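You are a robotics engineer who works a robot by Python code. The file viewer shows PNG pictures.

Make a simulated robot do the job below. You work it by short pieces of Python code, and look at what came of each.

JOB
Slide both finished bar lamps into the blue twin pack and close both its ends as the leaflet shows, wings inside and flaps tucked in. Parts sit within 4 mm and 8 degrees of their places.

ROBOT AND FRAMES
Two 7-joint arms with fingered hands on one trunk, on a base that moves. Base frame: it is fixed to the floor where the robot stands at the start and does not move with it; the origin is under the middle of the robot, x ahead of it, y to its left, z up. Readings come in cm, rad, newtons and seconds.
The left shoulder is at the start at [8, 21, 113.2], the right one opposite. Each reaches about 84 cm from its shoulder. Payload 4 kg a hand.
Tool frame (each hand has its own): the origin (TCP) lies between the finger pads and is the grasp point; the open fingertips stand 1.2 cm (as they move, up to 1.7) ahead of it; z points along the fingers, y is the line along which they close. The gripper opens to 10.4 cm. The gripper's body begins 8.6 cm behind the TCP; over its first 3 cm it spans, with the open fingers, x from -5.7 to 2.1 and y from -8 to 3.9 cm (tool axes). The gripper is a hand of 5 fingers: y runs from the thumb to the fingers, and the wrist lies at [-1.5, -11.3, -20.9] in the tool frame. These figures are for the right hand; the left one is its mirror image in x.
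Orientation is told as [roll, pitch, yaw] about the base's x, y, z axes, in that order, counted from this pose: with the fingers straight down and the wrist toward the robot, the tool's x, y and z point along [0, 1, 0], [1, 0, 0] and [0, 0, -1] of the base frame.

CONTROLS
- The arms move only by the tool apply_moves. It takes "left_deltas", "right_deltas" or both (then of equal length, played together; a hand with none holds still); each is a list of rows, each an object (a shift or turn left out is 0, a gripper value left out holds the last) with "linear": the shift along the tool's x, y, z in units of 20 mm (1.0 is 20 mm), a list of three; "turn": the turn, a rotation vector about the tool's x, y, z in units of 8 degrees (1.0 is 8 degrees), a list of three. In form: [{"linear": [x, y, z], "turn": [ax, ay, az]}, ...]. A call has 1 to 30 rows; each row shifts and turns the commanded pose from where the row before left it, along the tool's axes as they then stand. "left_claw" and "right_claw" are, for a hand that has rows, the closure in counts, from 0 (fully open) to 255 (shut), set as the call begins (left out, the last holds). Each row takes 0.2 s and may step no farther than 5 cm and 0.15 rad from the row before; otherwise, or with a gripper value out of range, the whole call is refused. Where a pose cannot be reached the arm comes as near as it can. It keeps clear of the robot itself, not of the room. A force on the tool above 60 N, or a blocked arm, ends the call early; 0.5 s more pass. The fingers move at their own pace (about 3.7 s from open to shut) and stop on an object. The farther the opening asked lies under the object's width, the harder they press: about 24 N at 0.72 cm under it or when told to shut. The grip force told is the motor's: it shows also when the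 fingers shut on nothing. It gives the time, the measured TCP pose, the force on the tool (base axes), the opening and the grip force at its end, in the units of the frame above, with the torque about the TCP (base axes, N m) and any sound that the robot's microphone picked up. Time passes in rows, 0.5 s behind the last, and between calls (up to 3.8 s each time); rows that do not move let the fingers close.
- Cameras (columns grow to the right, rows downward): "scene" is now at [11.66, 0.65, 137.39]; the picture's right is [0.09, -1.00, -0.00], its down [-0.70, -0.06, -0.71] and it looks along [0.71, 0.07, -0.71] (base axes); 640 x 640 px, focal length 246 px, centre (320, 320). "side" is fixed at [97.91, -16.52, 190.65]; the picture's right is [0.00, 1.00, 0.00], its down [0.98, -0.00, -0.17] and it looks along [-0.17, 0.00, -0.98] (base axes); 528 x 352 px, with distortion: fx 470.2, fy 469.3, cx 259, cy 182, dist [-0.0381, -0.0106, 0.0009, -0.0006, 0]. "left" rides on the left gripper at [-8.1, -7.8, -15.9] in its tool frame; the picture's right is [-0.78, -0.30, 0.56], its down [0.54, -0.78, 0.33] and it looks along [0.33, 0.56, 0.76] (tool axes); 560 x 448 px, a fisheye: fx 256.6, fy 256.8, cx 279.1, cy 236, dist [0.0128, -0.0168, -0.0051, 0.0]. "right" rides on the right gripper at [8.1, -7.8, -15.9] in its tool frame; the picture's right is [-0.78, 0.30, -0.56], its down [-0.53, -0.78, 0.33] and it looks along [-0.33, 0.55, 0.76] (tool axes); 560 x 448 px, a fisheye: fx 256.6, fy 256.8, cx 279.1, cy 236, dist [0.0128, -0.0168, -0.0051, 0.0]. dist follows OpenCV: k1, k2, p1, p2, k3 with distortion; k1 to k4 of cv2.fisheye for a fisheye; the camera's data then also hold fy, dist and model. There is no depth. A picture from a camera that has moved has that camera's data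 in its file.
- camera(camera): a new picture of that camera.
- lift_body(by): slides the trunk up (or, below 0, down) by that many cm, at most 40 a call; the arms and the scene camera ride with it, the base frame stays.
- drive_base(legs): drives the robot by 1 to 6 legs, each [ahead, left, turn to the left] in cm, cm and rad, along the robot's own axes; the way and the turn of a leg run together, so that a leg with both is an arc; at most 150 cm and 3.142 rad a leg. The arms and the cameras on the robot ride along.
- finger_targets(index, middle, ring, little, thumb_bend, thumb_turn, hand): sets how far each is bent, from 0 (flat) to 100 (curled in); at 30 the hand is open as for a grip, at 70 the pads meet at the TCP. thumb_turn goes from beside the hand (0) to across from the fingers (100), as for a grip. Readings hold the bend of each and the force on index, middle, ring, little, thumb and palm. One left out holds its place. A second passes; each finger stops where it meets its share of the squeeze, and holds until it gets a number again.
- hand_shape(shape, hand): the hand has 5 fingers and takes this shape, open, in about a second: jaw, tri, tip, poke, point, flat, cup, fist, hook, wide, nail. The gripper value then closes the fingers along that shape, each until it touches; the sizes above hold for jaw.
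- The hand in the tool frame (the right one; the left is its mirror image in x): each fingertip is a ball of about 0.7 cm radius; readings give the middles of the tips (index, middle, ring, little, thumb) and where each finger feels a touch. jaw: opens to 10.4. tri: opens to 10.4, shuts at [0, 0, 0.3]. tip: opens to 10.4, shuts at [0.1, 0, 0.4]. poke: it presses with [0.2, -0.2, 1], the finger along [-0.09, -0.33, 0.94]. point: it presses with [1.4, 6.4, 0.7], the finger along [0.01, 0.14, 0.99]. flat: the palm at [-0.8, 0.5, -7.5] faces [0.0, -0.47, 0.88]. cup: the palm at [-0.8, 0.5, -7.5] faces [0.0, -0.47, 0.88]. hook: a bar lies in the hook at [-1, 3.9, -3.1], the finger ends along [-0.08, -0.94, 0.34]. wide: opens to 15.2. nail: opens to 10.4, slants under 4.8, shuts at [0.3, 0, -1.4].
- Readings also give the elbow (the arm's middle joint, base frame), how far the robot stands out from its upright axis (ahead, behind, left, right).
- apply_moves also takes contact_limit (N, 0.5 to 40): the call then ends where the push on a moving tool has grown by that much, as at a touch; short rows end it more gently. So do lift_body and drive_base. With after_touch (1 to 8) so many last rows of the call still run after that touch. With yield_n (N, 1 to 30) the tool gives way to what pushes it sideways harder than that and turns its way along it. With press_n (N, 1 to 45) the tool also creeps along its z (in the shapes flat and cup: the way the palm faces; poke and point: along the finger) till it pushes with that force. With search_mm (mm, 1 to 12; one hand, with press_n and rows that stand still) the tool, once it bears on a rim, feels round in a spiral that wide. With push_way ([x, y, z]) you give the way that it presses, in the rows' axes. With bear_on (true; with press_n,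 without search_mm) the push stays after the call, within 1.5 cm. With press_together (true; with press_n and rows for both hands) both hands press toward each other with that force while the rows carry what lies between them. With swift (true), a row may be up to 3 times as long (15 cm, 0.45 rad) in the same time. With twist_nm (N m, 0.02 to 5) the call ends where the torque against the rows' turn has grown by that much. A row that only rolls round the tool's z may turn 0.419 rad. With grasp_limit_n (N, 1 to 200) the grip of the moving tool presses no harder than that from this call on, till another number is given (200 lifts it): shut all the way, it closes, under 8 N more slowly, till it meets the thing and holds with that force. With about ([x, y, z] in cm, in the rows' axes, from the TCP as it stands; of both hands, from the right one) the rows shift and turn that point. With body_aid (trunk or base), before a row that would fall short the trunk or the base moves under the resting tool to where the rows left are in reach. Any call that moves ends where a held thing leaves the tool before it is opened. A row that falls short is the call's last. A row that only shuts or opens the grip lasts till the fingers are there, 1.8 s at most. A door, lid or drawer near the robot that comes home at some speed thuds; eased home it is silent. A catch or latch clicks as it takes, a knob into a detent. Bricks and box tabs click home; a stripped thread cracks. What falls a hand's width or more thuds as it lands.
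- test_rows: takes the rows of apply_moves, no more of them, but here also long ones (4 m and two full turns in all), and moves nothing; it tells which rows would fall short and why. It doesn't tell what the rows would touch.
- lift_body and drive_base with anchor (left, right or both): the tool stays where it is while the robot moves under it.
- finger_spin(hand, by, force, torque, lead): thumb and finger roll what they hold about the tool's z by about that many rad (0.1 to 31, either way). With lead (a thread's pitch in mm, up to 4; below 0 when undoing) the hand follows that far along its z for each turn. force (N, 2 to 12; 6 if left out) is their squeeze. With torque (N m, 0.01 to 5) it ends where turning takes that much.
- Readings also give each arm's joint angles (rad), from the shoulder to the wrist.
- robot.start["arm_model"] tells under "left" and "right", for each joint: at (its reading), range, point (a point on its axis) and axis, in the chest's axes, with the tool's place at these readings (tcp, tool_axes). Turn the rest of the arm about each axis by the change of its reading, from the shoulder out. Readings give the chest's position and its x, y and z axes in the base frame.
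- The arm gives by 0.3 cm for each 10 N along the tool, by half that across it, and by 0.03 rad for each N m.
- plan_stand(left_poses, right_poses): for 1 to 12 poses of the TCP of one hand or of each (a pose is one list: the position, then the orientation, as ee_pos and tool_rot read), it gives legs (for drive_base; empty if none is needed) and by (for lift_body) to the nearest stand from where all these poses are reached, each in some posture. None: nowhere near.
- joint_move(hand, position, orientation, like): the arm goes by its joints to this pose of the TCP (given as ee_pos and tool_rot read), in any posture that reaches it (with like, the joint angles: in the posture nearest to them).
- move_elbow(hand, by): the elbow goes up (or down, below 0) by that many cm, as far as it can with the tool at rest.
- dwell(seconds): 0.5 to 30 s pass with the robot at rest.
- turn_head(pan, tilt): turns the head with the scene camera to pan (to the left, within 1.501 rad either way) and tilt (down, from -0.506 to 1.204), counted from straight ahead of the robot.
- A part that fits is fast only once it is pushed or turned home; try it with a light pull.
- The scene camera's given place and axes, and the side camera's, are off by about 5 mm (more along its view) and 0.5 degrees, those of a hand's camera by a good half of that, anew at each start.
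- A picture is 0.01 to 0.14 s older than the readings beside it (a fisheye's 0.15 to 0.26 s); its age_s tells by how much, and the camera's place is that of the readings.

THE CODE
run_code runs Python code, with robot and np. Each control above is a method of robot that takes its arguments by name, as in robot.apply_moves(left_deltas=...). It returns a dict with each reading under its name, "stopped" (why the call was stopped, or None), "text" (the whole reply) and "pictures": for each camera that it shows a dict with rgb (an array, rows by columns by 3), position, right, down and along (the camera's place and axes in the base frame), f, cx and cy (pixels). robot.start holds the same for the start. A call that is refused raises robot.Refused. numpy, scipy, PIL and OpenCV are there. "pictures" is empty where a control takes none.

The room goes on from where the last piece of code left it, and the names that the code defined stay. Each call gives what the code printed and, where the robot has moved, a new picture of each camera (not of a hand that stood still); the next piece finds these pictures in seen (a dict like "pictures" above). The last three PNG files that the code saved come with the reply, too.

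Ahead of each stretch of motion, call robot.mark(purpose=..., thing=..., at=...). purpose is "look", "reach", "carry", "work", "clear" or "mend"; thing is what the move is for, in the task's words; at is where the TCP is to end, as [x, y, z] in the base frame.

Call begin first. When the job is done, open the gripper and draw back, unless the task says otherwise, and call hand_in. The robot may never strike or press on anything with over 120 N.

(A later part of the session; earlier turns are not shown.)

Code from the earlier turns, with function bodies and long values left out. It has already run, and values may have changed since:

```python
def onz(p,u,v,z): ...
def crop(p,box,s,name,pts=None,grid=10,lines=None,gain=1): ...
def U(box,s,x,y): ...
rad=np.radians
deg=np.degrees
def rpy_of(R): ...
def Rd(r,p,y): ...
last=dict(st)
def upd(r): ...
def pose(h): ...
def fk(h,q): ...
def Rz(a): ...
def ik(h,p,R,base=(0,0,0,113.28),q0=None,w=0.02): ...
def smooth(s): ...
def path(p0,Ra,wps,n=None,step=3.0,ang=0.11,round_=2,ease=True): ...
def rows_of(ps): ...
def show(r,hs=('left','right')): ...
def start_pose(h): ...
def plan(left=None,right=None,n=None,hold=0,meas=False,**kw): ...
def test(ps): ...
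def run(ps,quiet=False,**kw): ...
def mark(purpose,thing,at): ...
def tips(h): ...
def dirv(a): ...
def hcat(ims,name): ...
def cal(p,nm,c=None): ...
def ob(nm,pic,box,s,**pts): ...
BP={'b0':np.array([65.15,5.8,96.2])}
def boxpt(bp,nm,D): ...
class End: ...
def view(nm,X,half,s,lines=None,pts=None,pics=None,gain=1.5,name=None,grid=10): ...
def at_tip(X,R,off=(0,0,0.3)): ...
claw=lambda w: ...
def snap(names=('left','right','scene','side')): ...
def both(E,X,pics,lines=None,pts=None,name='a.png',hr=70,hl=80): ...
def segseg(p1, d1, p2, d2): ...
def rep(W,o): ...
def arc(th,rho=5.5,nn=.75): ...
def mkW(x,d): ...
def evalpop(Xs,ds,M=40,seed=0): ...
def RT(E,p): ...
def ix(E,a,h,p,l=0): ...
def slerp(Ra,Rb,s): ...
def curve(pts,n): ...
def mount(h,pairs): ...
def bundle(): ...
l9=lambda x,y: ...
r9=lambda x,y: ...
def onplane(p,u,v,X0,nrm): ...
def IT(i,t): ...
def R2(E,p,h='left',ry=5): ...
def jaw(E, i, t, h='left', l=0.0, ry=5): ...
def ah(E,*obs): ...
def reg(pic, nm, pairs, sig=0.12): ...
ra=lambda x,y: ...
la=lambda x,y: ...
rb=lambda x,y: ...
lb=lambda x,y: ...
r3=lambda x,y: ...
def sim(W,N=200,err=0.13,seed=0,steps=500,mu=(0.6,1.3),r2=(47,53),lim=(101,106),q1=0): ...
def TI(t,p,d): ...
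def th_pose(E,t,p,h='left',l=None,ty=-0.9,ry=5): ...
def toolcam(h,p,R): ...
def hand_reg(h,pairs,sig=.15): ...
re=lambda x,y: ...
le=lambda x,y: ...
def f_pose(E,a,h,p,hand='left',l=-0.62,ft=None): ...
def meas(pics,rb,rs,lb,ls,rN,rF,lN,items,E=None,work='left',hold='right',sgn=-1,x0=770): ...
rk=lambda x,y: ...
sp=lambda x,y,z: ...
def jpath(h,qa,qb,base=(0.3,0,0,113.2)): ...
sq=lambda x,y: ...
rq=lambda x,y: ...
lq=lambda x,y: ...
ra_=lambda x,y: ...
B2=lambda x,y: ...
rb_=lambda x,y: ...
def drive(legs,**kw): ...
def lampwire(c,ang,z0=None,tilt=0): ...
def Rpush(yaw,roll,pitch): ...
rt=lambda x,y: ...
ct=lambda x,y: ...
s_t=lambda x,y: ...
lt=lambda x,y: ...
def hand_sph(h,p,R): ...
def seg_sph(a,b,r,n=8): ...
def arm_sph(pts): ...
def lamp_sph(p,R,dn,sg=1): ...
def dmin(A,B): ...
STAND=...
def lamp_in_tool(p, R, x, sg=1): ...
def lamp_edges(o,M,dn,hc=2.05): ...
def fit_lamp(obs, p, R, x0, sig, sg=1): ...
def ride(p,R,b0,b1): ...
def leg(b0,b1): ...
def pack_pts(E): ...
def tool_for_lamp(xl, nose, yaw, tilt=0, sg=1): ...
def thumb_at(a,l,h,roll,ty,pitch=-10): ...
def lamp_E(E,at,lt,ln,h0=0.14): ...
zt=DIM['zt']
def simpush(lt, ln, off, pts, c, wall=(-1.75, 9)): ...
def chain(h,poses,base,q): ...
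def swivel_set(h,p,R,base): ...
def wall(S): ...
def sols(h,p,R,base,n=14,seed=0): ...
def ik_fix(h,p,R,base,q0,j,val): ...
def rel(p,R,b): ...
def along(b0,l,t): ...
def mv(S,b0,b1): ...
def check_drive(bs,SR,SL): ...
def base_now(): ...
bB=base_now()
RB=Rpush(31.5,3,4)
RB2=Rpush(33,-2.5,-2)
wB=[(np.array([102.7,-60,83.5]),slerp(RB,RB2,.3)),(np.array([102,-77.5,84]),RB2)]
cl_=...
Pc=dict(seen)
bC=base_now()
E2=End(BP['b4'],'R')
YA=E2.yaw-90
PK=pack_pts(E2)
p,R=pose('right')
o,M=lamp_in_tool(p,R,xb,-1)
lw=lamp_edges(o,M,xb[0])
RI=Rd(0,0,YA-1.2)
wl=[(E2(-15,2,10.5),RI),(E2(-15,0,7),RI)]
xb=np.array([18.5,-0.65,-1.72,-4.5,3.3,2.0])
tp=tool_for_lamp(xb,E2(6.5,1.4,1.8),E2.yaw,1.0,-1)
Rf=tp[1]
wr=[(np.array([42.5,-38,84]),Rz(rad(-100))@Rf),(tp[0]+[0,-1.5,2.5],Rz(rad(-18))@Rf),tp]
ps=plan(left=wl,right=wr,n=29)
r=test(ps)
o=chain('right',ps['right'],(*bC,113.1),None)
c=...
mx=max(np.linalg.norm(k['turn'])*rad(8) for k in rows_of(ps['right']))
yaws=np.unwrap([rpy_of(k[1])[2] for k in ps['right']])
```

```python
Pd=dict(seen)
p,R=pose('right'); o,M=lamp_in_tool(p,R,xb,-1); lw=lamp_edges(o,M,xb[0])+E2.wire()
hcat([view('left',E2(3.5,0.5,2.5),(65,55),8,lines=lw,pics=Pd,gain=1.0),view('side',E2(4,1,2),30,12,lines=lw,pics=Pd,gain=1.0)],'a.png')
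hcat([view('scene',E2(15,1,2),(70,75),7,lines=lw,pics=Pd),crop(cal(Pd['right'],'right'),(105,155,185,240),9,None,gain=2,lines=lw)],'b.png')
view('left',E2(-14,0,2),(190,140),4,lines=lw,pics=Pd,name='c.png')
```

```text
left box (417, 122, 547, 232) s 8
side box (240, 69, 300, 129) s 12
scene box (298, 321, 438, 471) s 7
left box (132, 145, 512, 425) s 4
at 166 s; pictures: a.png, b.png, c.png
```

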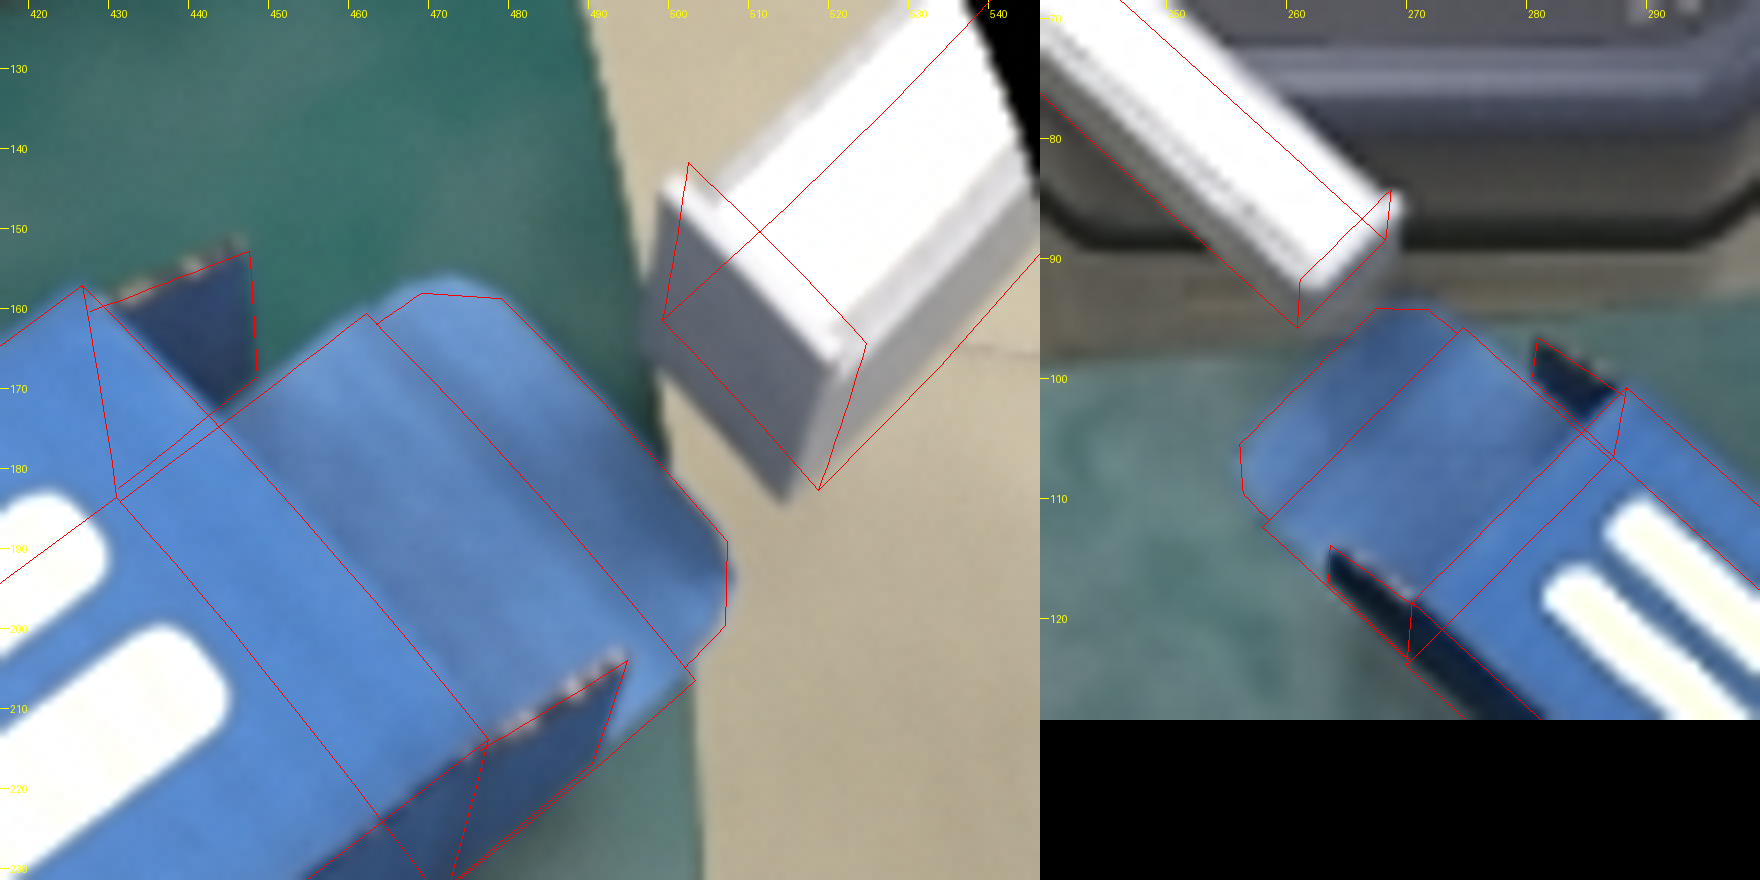

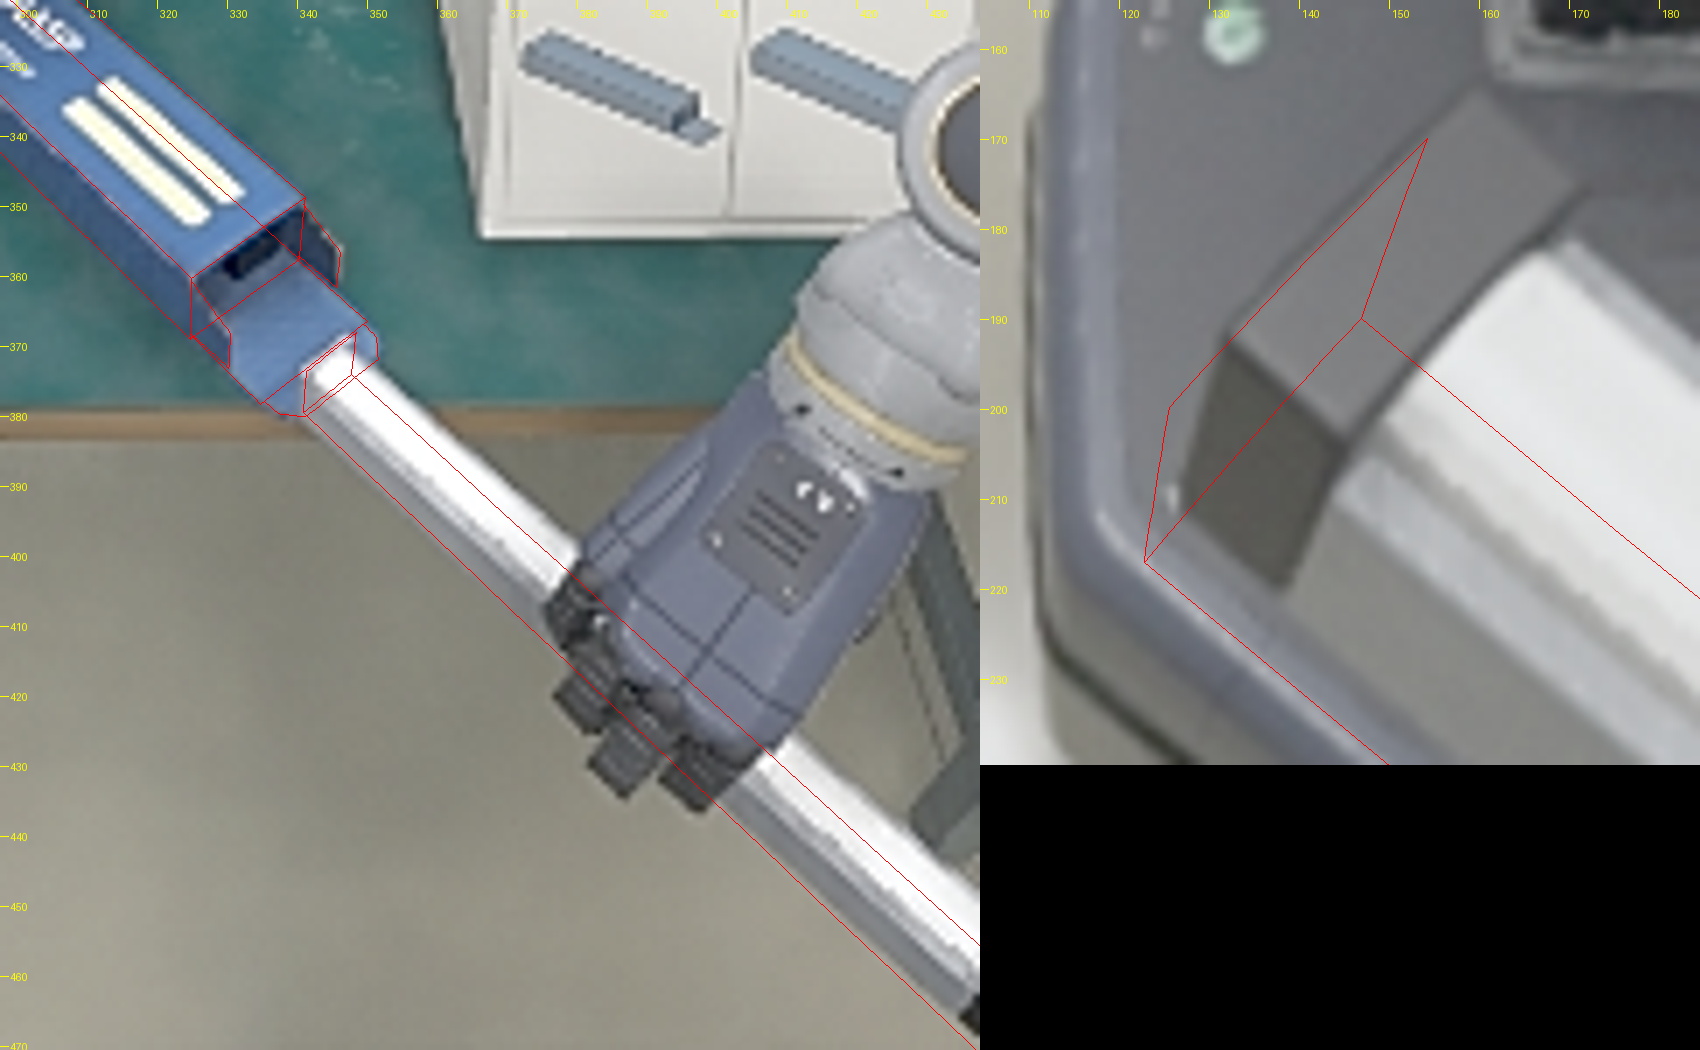

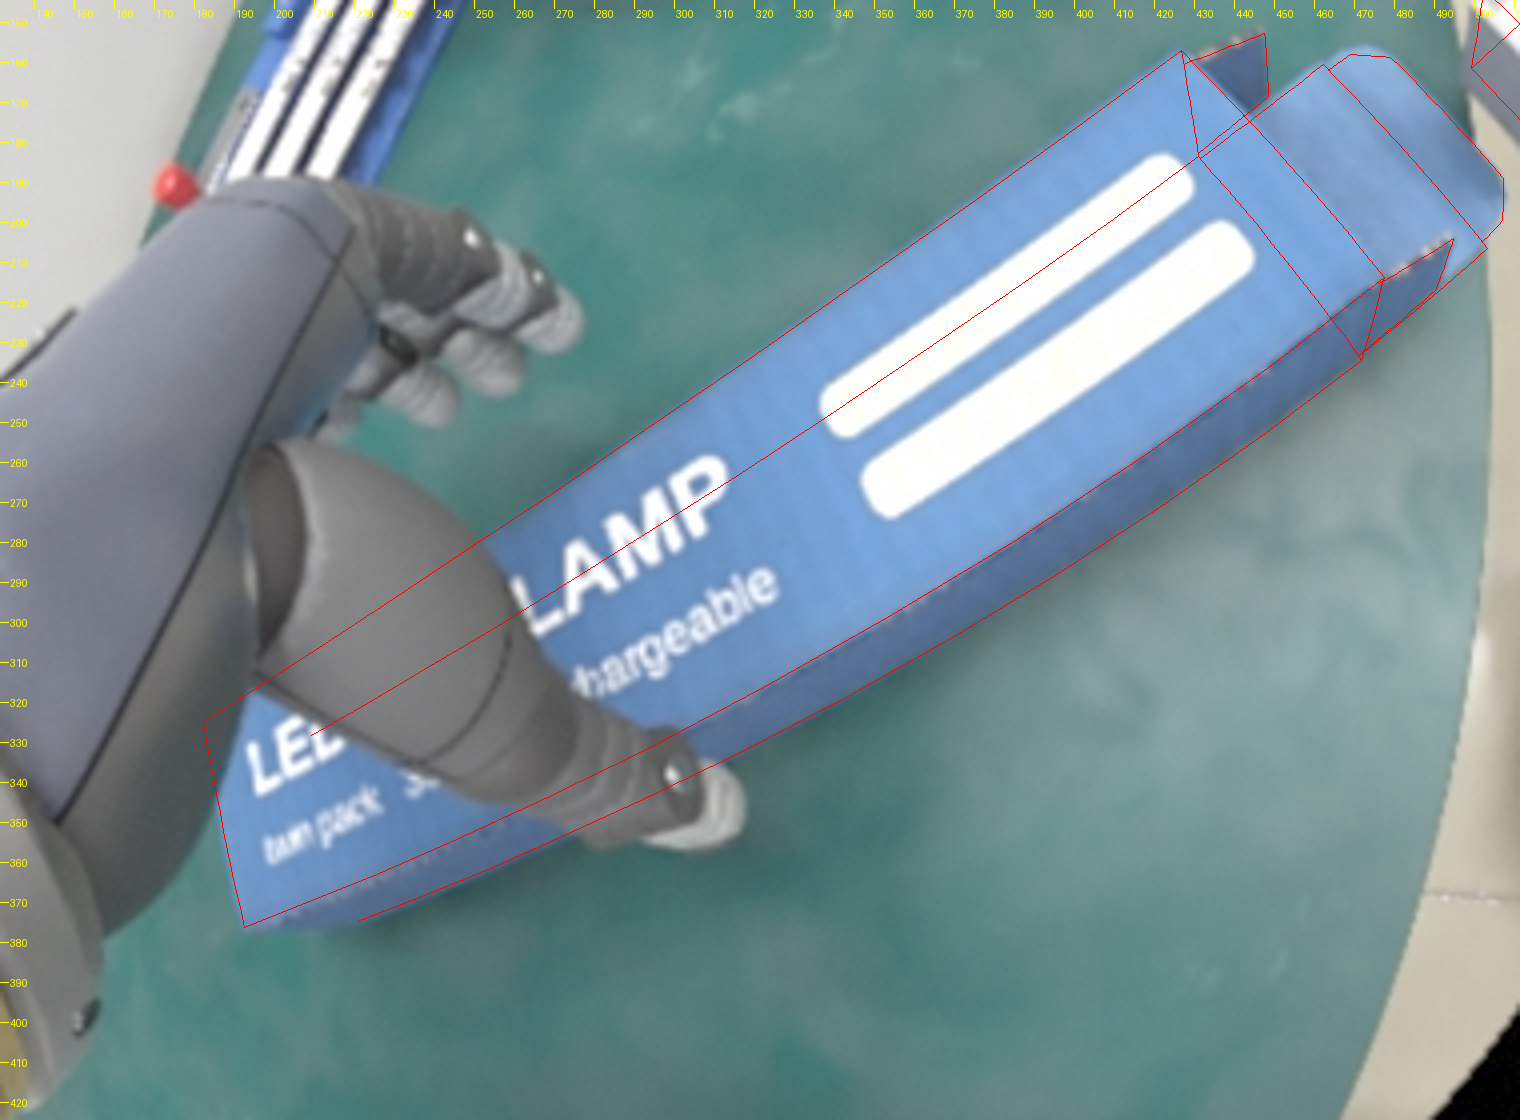

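```python
cr=toolcam('right',p,R); cl=cal(Pd['left'],'left'); cs=cal(Pd['side'],'side'); d=np.array([0.4,0.9])
xb,f=fit_lamp([(cr,(1,-1,1),(132.1,191.5)),(cr,(1,1,1),(159.8,163.9)),(cr,(1,-1,0),(126.5,211.2)),(cl,(0,-1,1),(499.3,145.9)+d),(cl,(0,1,1),(520.3,167.5)+d),(cl,(0,1,0),(514.4,185)+d),(cl,(0,-1,0),(496.3,165)+d),(cs,(0,1,1),(270.0,85.9))],p,R,[18.7,-0.68,-1.7,-4,4,2],[.3,.08,.15,9,9,4],-1); print(xb.round(2),f.round(1))
o,M=lamp_in_tool(p,R,xb,-1); print('nose',E2.inv(o+M[:,0]*xb[0]))
tp=tool_for_lamp(xb,E2(3.2,1.4,0.8),E2.yaw,1.5,-1); print(E2.inv(tp[0]),deg(rpy_of(tp[1])))
hl=E2(-15,0,2.6)
ps=plan(left=[(hl,RI)],n=3,hold=5); ps['right']=plan(right=[tp],n=8)['right']
r=test(ps)
if r['text'].startswith('every row') and np.abs(f).max()<4:
    mark('reach','blue twin pack',hl)
    run(ps,left_claw=255)
```

```text
[18.61 -0.56 -1.74 -5.32  5.4   0.85] [-0.9  1.8  2.1 -0.2 -0.9 -0.8 -0.2 -0.3  0.3  1.7  0.9 -0.   0.2 -2.2 -1.9  0.7 -0.3  1.5 -0.3 -0.1  0.2 -0.3]
nose [6.4  1.32 1.11]
[21.98  1.98  3.02] [ -3.8    1.21 141.63]
n 8 every row is in reach
left fingertips at the last pose, as now bent (base frame): [[74.0, -4.5, 77.2], [75.2, -3.3, 77.2], [76.4, -2.1, 77.6], [77.4, -1.0, 79.3], [66.8, 3.5, 77.3]]
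right fingertips at the last pose, as now bent (base frame): [[42.4, -25.5, 77.5], [43.5, -24.1, 77.5], [44.6, -22.9, 77.9], [45.8, -22.1, 79.4], [45.6, -27.2, 77.7]]
left err [ 0.22 -0.05  0.12] [-0.04 -0.12  0.09]
right err [-0.04  0.13  0.14] [0.05 0.19 0.35]
t 168.5 stopped: None
left pos [70.87, -0.37, 77.66] rot [  0.1  -0.1 -44.8] F [-0.1, -0.1, -0.2] T [0.0, 0.0, -0.04] w 5.91 gf 9.8 ff [5.5, 2.2, 1.5, 0.5, 9.5, 0.0] q [-0.272, 0.937, 0.651, 0.855, 0.038, -1.318, -1.047] elb [34.75, 1.39, 94.26]
right pos [43.63, -25.55, 78.1] rot [ -3.7   1.  142. ] F [-0.1, 0.5, -1.3] T [-0.03, 0.06, -0.02] w 1.24 gf 17.2 ff [11.2, 2.8, 3.1, 0.1, 16.9, 0.0] q [0.78, 1.183, -1.662, 1.494, 1.819, -1.506, -1.792] elb [31.58, -54.25, 101.82]
  | left_touch: [[-0.6, 2.9, 0.44], [1.03, 2.79, 0.42], [2.79, 2.79, -0.03], [4.28, 2.69, -1.22], [0.03, -3.61, 0.28]]
  | right_touch: [[0.45, 0.71, 0.52], [-1.16, 0.64, 0.55], [-2.72, 0.43, 0.2], -, [0.0, -2.1, 0.24]]
  | left joints allow a turn about the tool's z of: [0.524, -2.094]
  | right joints allow a turn about the tool's z of: [4.538, -1.92]
  | robot x, y, heading: [4.7, -12.62, 0.012]
  | chest position: [5.16, -12.73, 113.12]
at 169 s; pictures: scene, right, left, side
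```

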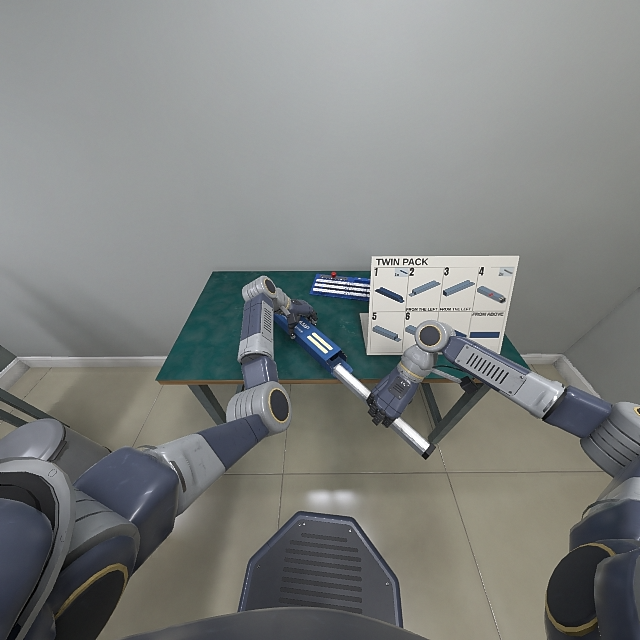

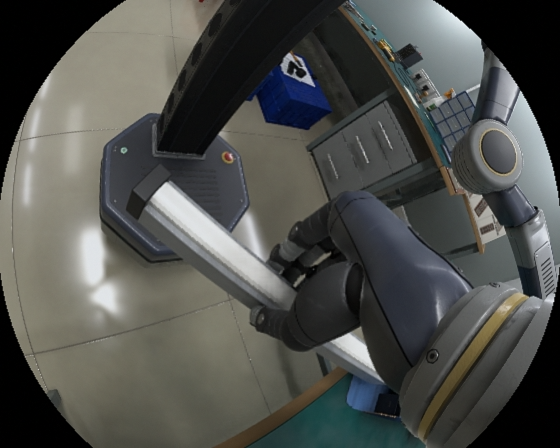

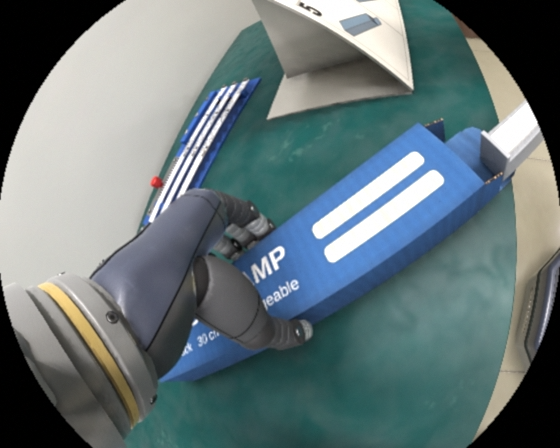

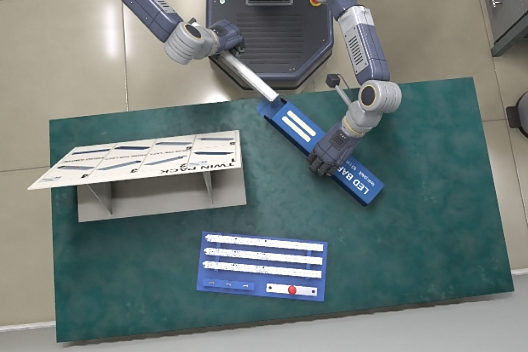

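```python
Pe=dict(seen)
p,R=pose('right'); o,M=lamp_in_tool(p,R,xb,-1); lw=lamp_edges(o,M,xb[0])+E2.wire()
hcat([view('left',E2(2,0.5,2.5),(60,50),9,lines=lw,pics=Pe,gain=1.0),view('side',E2(2,1,2),25,14,lines=lw,pics=Pe,gain=1.0)],'a.png')
hcat([view('scene',E2(15,1,2),(70,75),7,lines=lw,pics=Pe),crop(cal(Pe['right'],'right'),(335,350,415,430),9,None,gain=2,lines=lw)],'b.png')
view('left',E2(2,0.5,2.5),(60,50),9,pics=Pe,gain=1.0,name='c.png')
```

```text
left box (413, 106, 533, 206) s 9
side box (251, 79, 301, 129) s 14
scene box (298, 321, 438, 471) s 7
left box (413, 106, 533, 206) s 9
at 169 s; pictures: a.png, b.png, c.png
```

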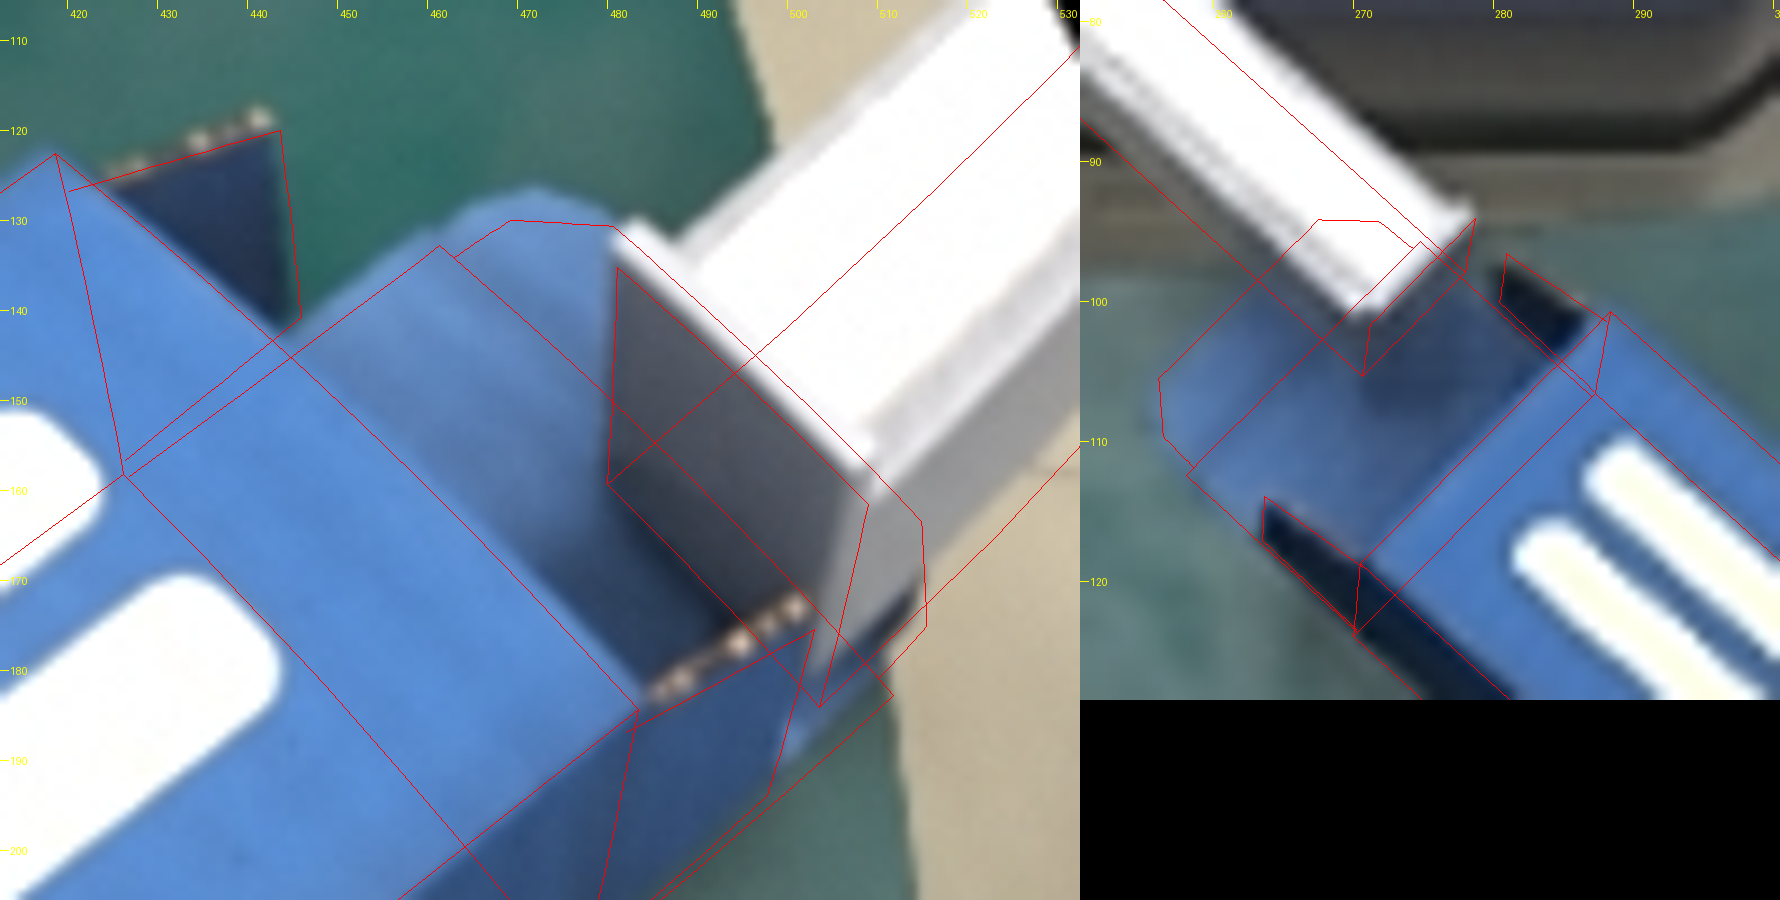

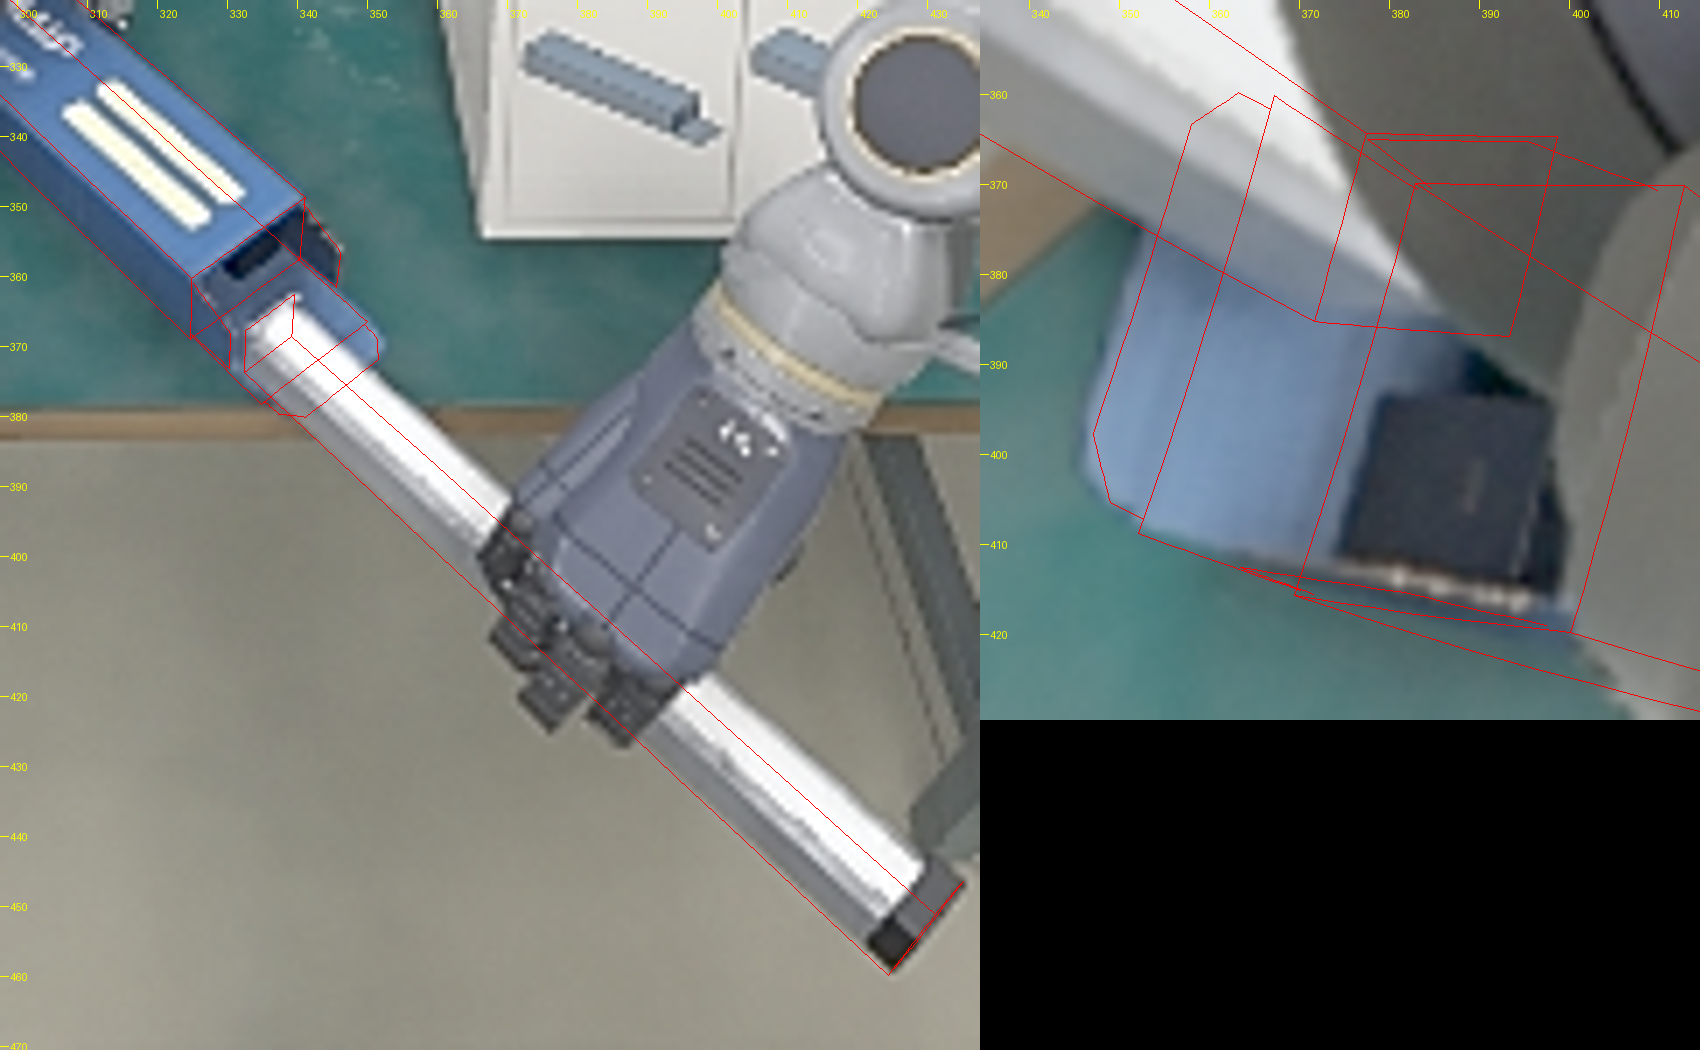

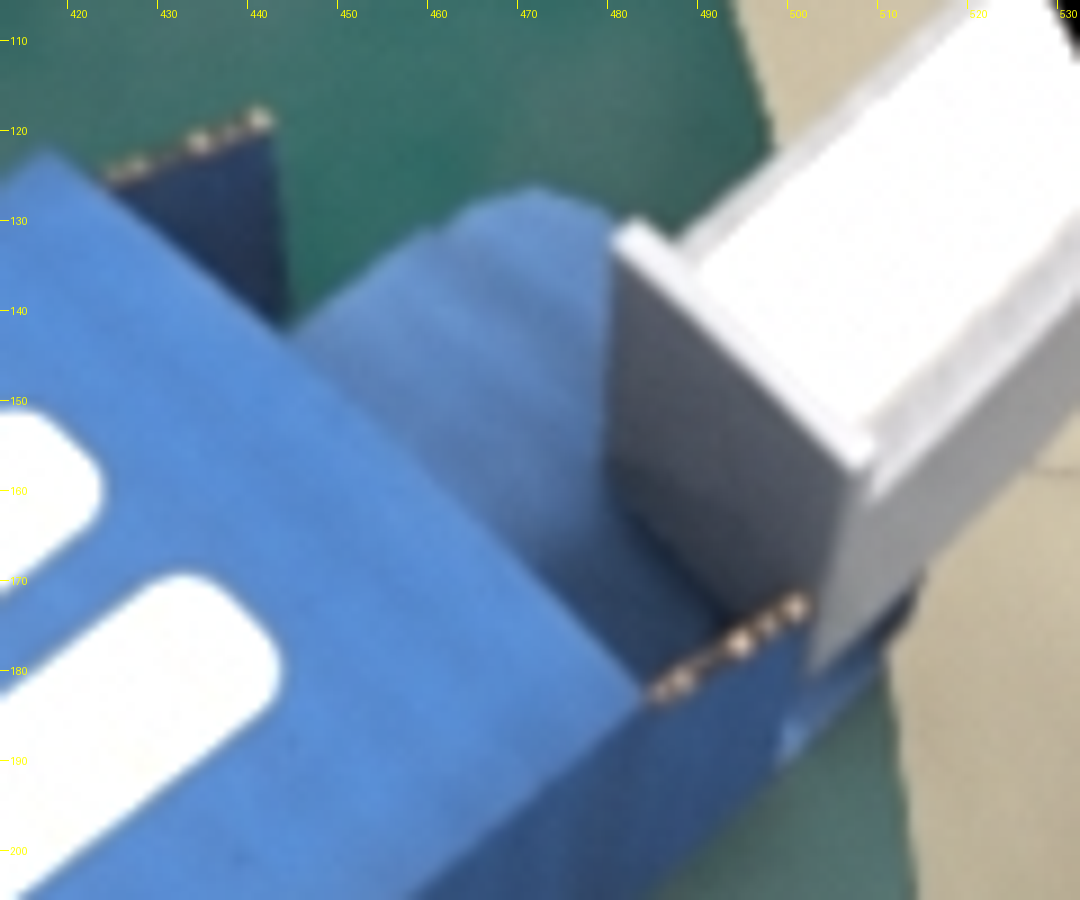

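```python
cl=cal(Pe['left'],'left'); cs=cal(Pe['side'],'side'); cr=cal(Pe['right'],'right')
print('model nose',E2.inv(o+M[:,0]*xb[0]))
for nm,uv,h in (('mouth TL',(484.2,183.1),4.44),('mouth TR',(417.7,121.7),4.44),('wingL',(501.7,172.6),3.04),('wingR',(442.1,118.5),3.04),('nose TL',(507.3,157.9),3.6),('nose TR',(480.4,132.2),3.6),('nose TL',(507.3,157.9),3.9),('nose TR',(480.4,132.2),3.9),('nose BR',U((413,106),9,605,478),0.8)):
    print(nm,E2.inv(onz(cl,*uv,zt+h)).round(2))
B=(251,79)
for nm,xy,h in (('mouth TL',(1612-1080,308),4.44),('wingL',(1500-1080,258),3.04),('wingR',(1260-1080,503),3.04),('nose TL',(1478-1080,213),3.8),('nose TR',(1368-1080,325),3.8)):
    print('side',nm,E2.inv(onz(cs,*U(B,14,*xy),zt+h)).round(2))
B=(335,350)
for nm,xy,h in (('A BL',(1378-980,394),.13),('A TL',(1550-980,400),3.08),('flapR',(1130-980,520),.1),('flapR2',(1290-980,555),.1),('B edge',(1200-980,252),.85),('B edge2',(1050-980,165),1)):
    print('right',nm,E2.inv(onz(cr,*U(B,9,*xy),zt+h)).round(2))
```

```text
model nose [3.14 1.64 0.91]
mouth TL [0.1  3.21 4.44]
mouth TR [ 0.01 -3.35  4.44]
wingL [2.46 2.96 3.04]
wingR [ 2.41 -3.37  3.04]
nose TL [3.37 2.65 3.6 ]
nose TR [ 3.39 -0.09  3.6 ]
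nose TL [3.16 2.76 3.9 ]
nose TR [3.18 0.07 3.9 ]
nose BR [3.22 0.16 0.8 ]
side mouth TL [0.03 3.31 4.44]
side wingL [2.41 3.03 3.04]
side wingR [ 2.35 -3.32  3.04]
side nose TL [3.11 3.15 3.8 ]
side nose TR [3.08 0.25 3.8 ]
right A BL [-0.35 -0.    0.13]
right A TL [-0.1   0.05  3.08]
right flapR [ 4.67 -3.02  0.1 ]
right flapR2 [ 0.64 -2.71  0.1 ]
right B edge [6.07 0.39 0.85]
right B edge2 [9.61 0.37 1.  ]
at 169 s; pictures: none, as the robot has not moved
```

```python
w=[tool_for_lamp(xb,E2(2.9,1.13,0.6),E2.yaw,1.3,-1),tool_for_lamp(xb,E2(1.9,1.13,0.45),E2.yaw,1.2,-1),tool_for_lamp(xb,E2(0.6,1.25,0.42),E2.yaw,1.0,-1)]
p0=start_pose('right')
ps={'right':[p0,w[0],(0.5*(w[0][0]+w[1][0]),w[1][1]),w[1],(0.5*(w[2][0]+w[1][0]),w[2][1]),w[2]]}
mark('work','second bar lamp',w[-1][0])
run(ps,contact_limit=3)
Pf=snap()
p,R=pose('right'); o,M=lamp_in_tool(p,R,xb,-1); lw=lamp_edges(o,M,xb[0])+E2.wire(); print('model nose',E2.inv(o+M[:,0]*xb[0]))
hcat([view('left',E2(2,0.5,2.5),(60,50),8,lines=None,pics=Pf,gain=1.0),view('side',E2(2,1,2),25,14,lines=lw,pics=Pf,gain=1.0)],'a.png')
hcat([view('scene',E2(2,1,2),(30,30),12,lines=None,pics=Pf),view('right',E2(2,0,2),45,9,lines=None,pics=Pf,gain=2)],'b.png')
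```

```text
right err [-0.05 -0.15 -0.01] [-0.15  0.19  0.3 ]
t 170.7 stopped: None
right pos [45.52, -24.07, 77.4] rot [ -4.1   1.2 141.9] F [-0.3, 0.5, -2.1] T [-0.04, 0.05, -0.01] w 1.29 gf 17.0 ff [11.0, 2.6, 3.7, 0.0, 17.1, 0.0] q [0.691, 1.187, -1.648, 1.403, 1.827, -1.487, -1.808] elb [33.45, -52.47, 102.2]
  | left_touch: [[-0.63, 2.87, 0.46], [1.12, 2.79, 0.38], [2.73, 2.73, 0.14], [4.19, 2.65, -1.2], [-0.02, -3.65, 0.3]]
  | right_touch: [[0.53, 0.71, 0.51], [-1.04, 0.45, 0.34], [-2.83, 0.44, 0.15], -, [-0.11, -2.14, 0.31]]
  | right joints allow a turn about the tool's z of: [4.363, -1.745]
  | robot x, y, heading: [4.7, -12.62, 0.012]
  | chest position: [5.17, -12.72, 113.1]
model nose [0.75 1.28 0.33]
left box (413, 106, 533, 206) s 8
side box (251, 79, 301, 129) s 14
scene box (304, 335, 364, 395) s 12
right box (333, 337, 423, 427) s 9
at 171 s; pictures: scene, right, side, a.png, b.png
```

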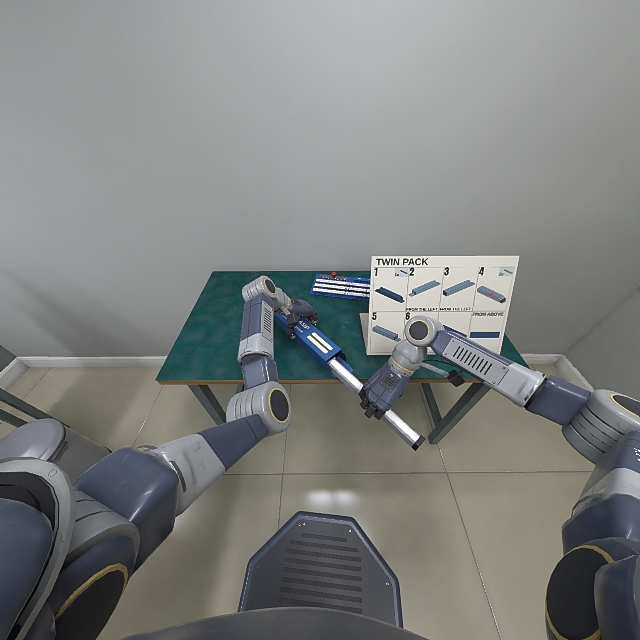

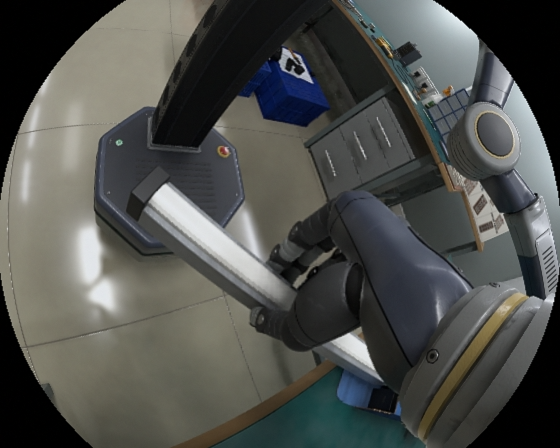

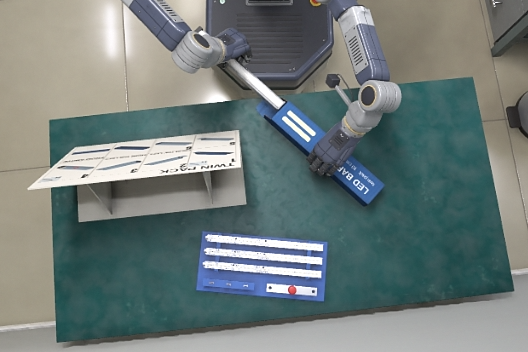

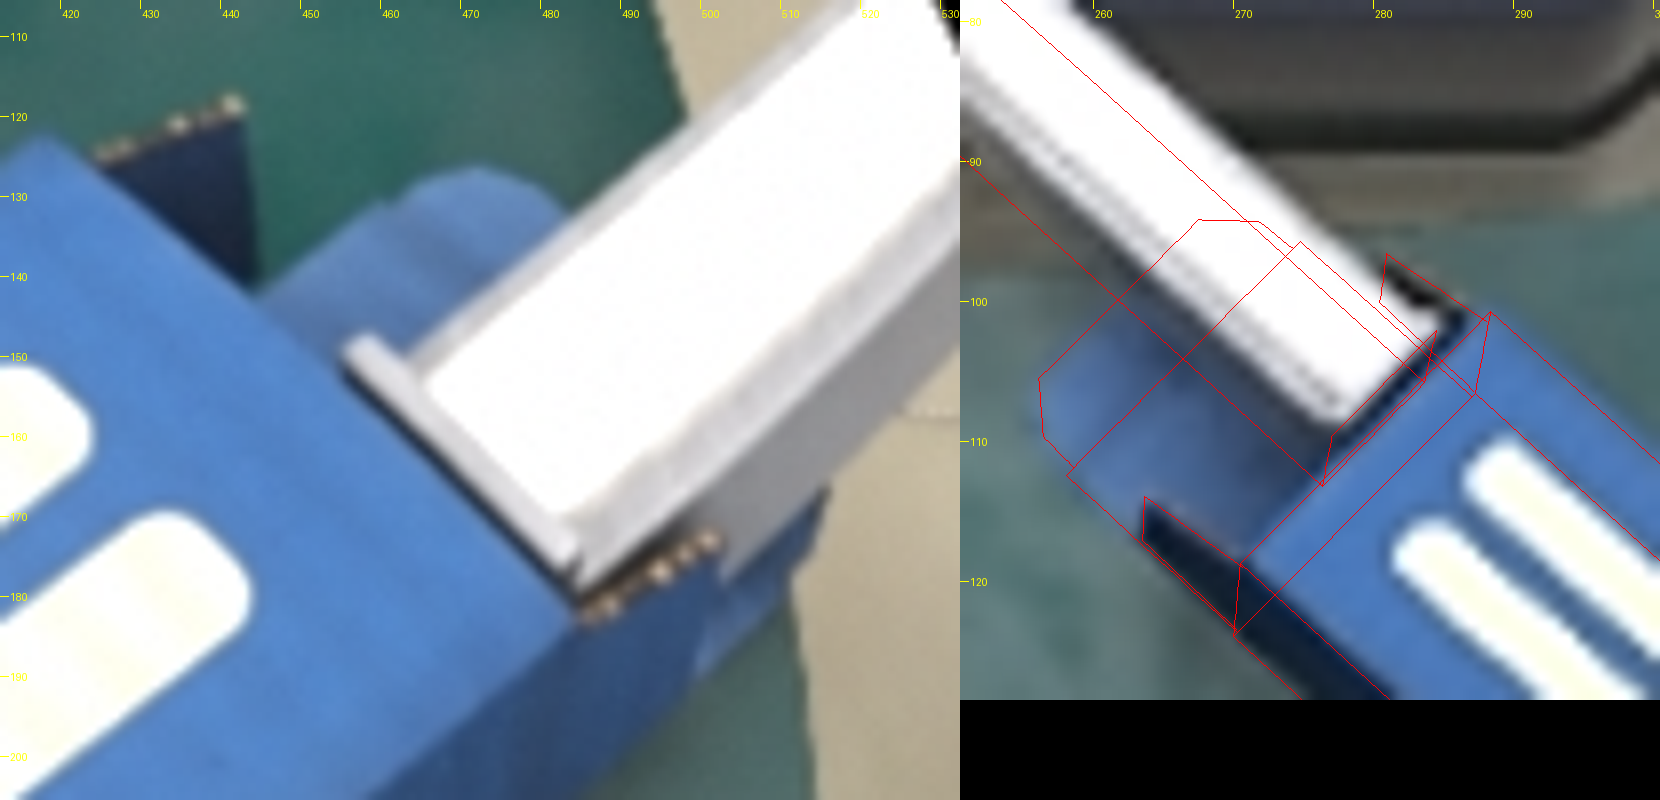

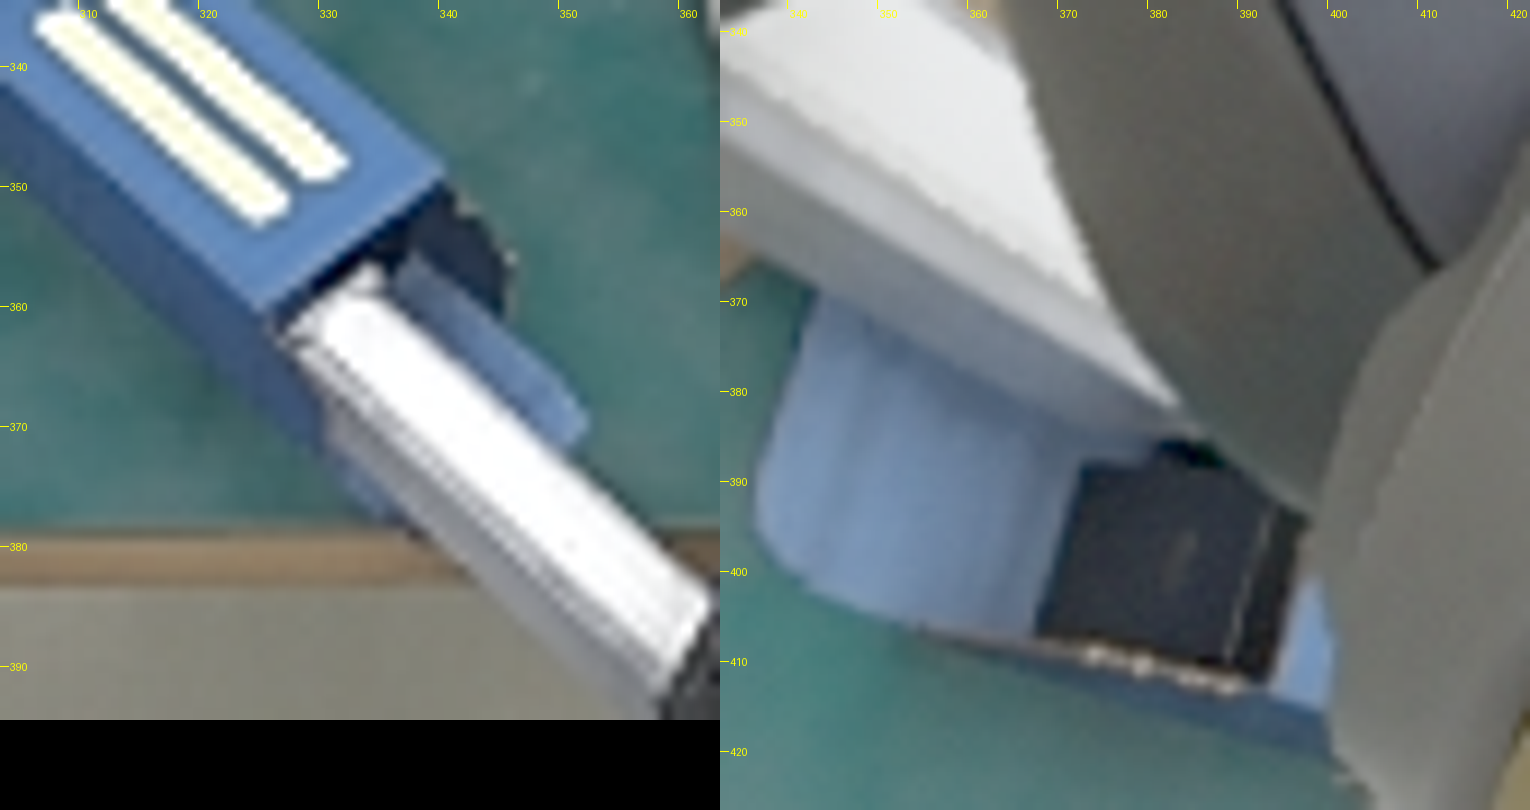

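```python
w=[tool_for_lamp(xb,E2(-0.4,1.38,0.42),E2.yaw+.2,1.0,-1),tool_for_lamp(xb,E2(-4,1.4,0.4),E2.yaw+.4,0.6,-1),tool_for_lamp(xb,E2(-11.0,1.45,0.15),E2.yaw+.4,0,-1)]
print([E2.inv(k[0]).round(2) for k in w])
ps=plan(right=w,step=1.2,round_=0); r=test(ps)
print(E2.inv(np.array(last['right_fingertips'])@w[-1][1].T+w[-1][0]))
if r['text'].startswith('every row'):
    mark('work','second bar lamp',w[-1][0])
    run(ps,contact_limit=4)
```

```text
[array([18.4 ,  1.9 ,  2.47]), array([14.81,  1.85,  2.32]), array([7.83, 1.9 , 1.87])]
n 12 every row is in reach
right fingertips at the last pose, as now bent (base frame): [[52.3, -15.2, 76.4], [53.3, -13.9, 76.5], [54.6, -12.7, 77.0], [55.5, -12.0, 78.4], [55.5, -17.1, 76.6]]
[[ 8.34  2.93  1.38]
 [ 6.77  3.03  1.55]
 [ 5.02  3.02  2.08]
 [ 3.75  2.81  3.37]
 [ 7.58 -0.68  1.55]]
right err [-0.15  0.05  0.04] [0.08 0.05 0.39]
t 175.7 stopped: None
right pos [53.35, -15.46, 76.85] rot [ -5.3   1.3 142.4] F [-1.2, -0.1, -1.2] T [-0.04, 0.04, 0.03] w 1.23 gf 17.3 ff [10.9, 2.4, 4.2, 0.1, 17.5, 0.1] q [0.272, 1.215, -1.513, 0.927, 1.876, -1.494, -1.911] elb [39.61, -42.71, 102.78]
  | left_touch: [[-0.58, 2.93, 0.36], [0.95, 2.79, 0.45], [2.85, 2.8, -0.02], [4.26, 2.67, -1.2], [0.04, -3.59, 0.3]]
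  | right_touch: [[0.42, 0.67, 0.49], [-1.14, 0.51, 0.51], [-2.83, 0.41, 0.05], -, [-0.1, -2.12, 0.38]]
  | right joints allow a turn about the tool's z of: [4.363, -1.396]
  | robot x, y, heading: [4.7, -12.62, 0.012]
  | chest position: [5.07, -12.6, 113.2]
at 176 s; pictures: scene, right, side
```

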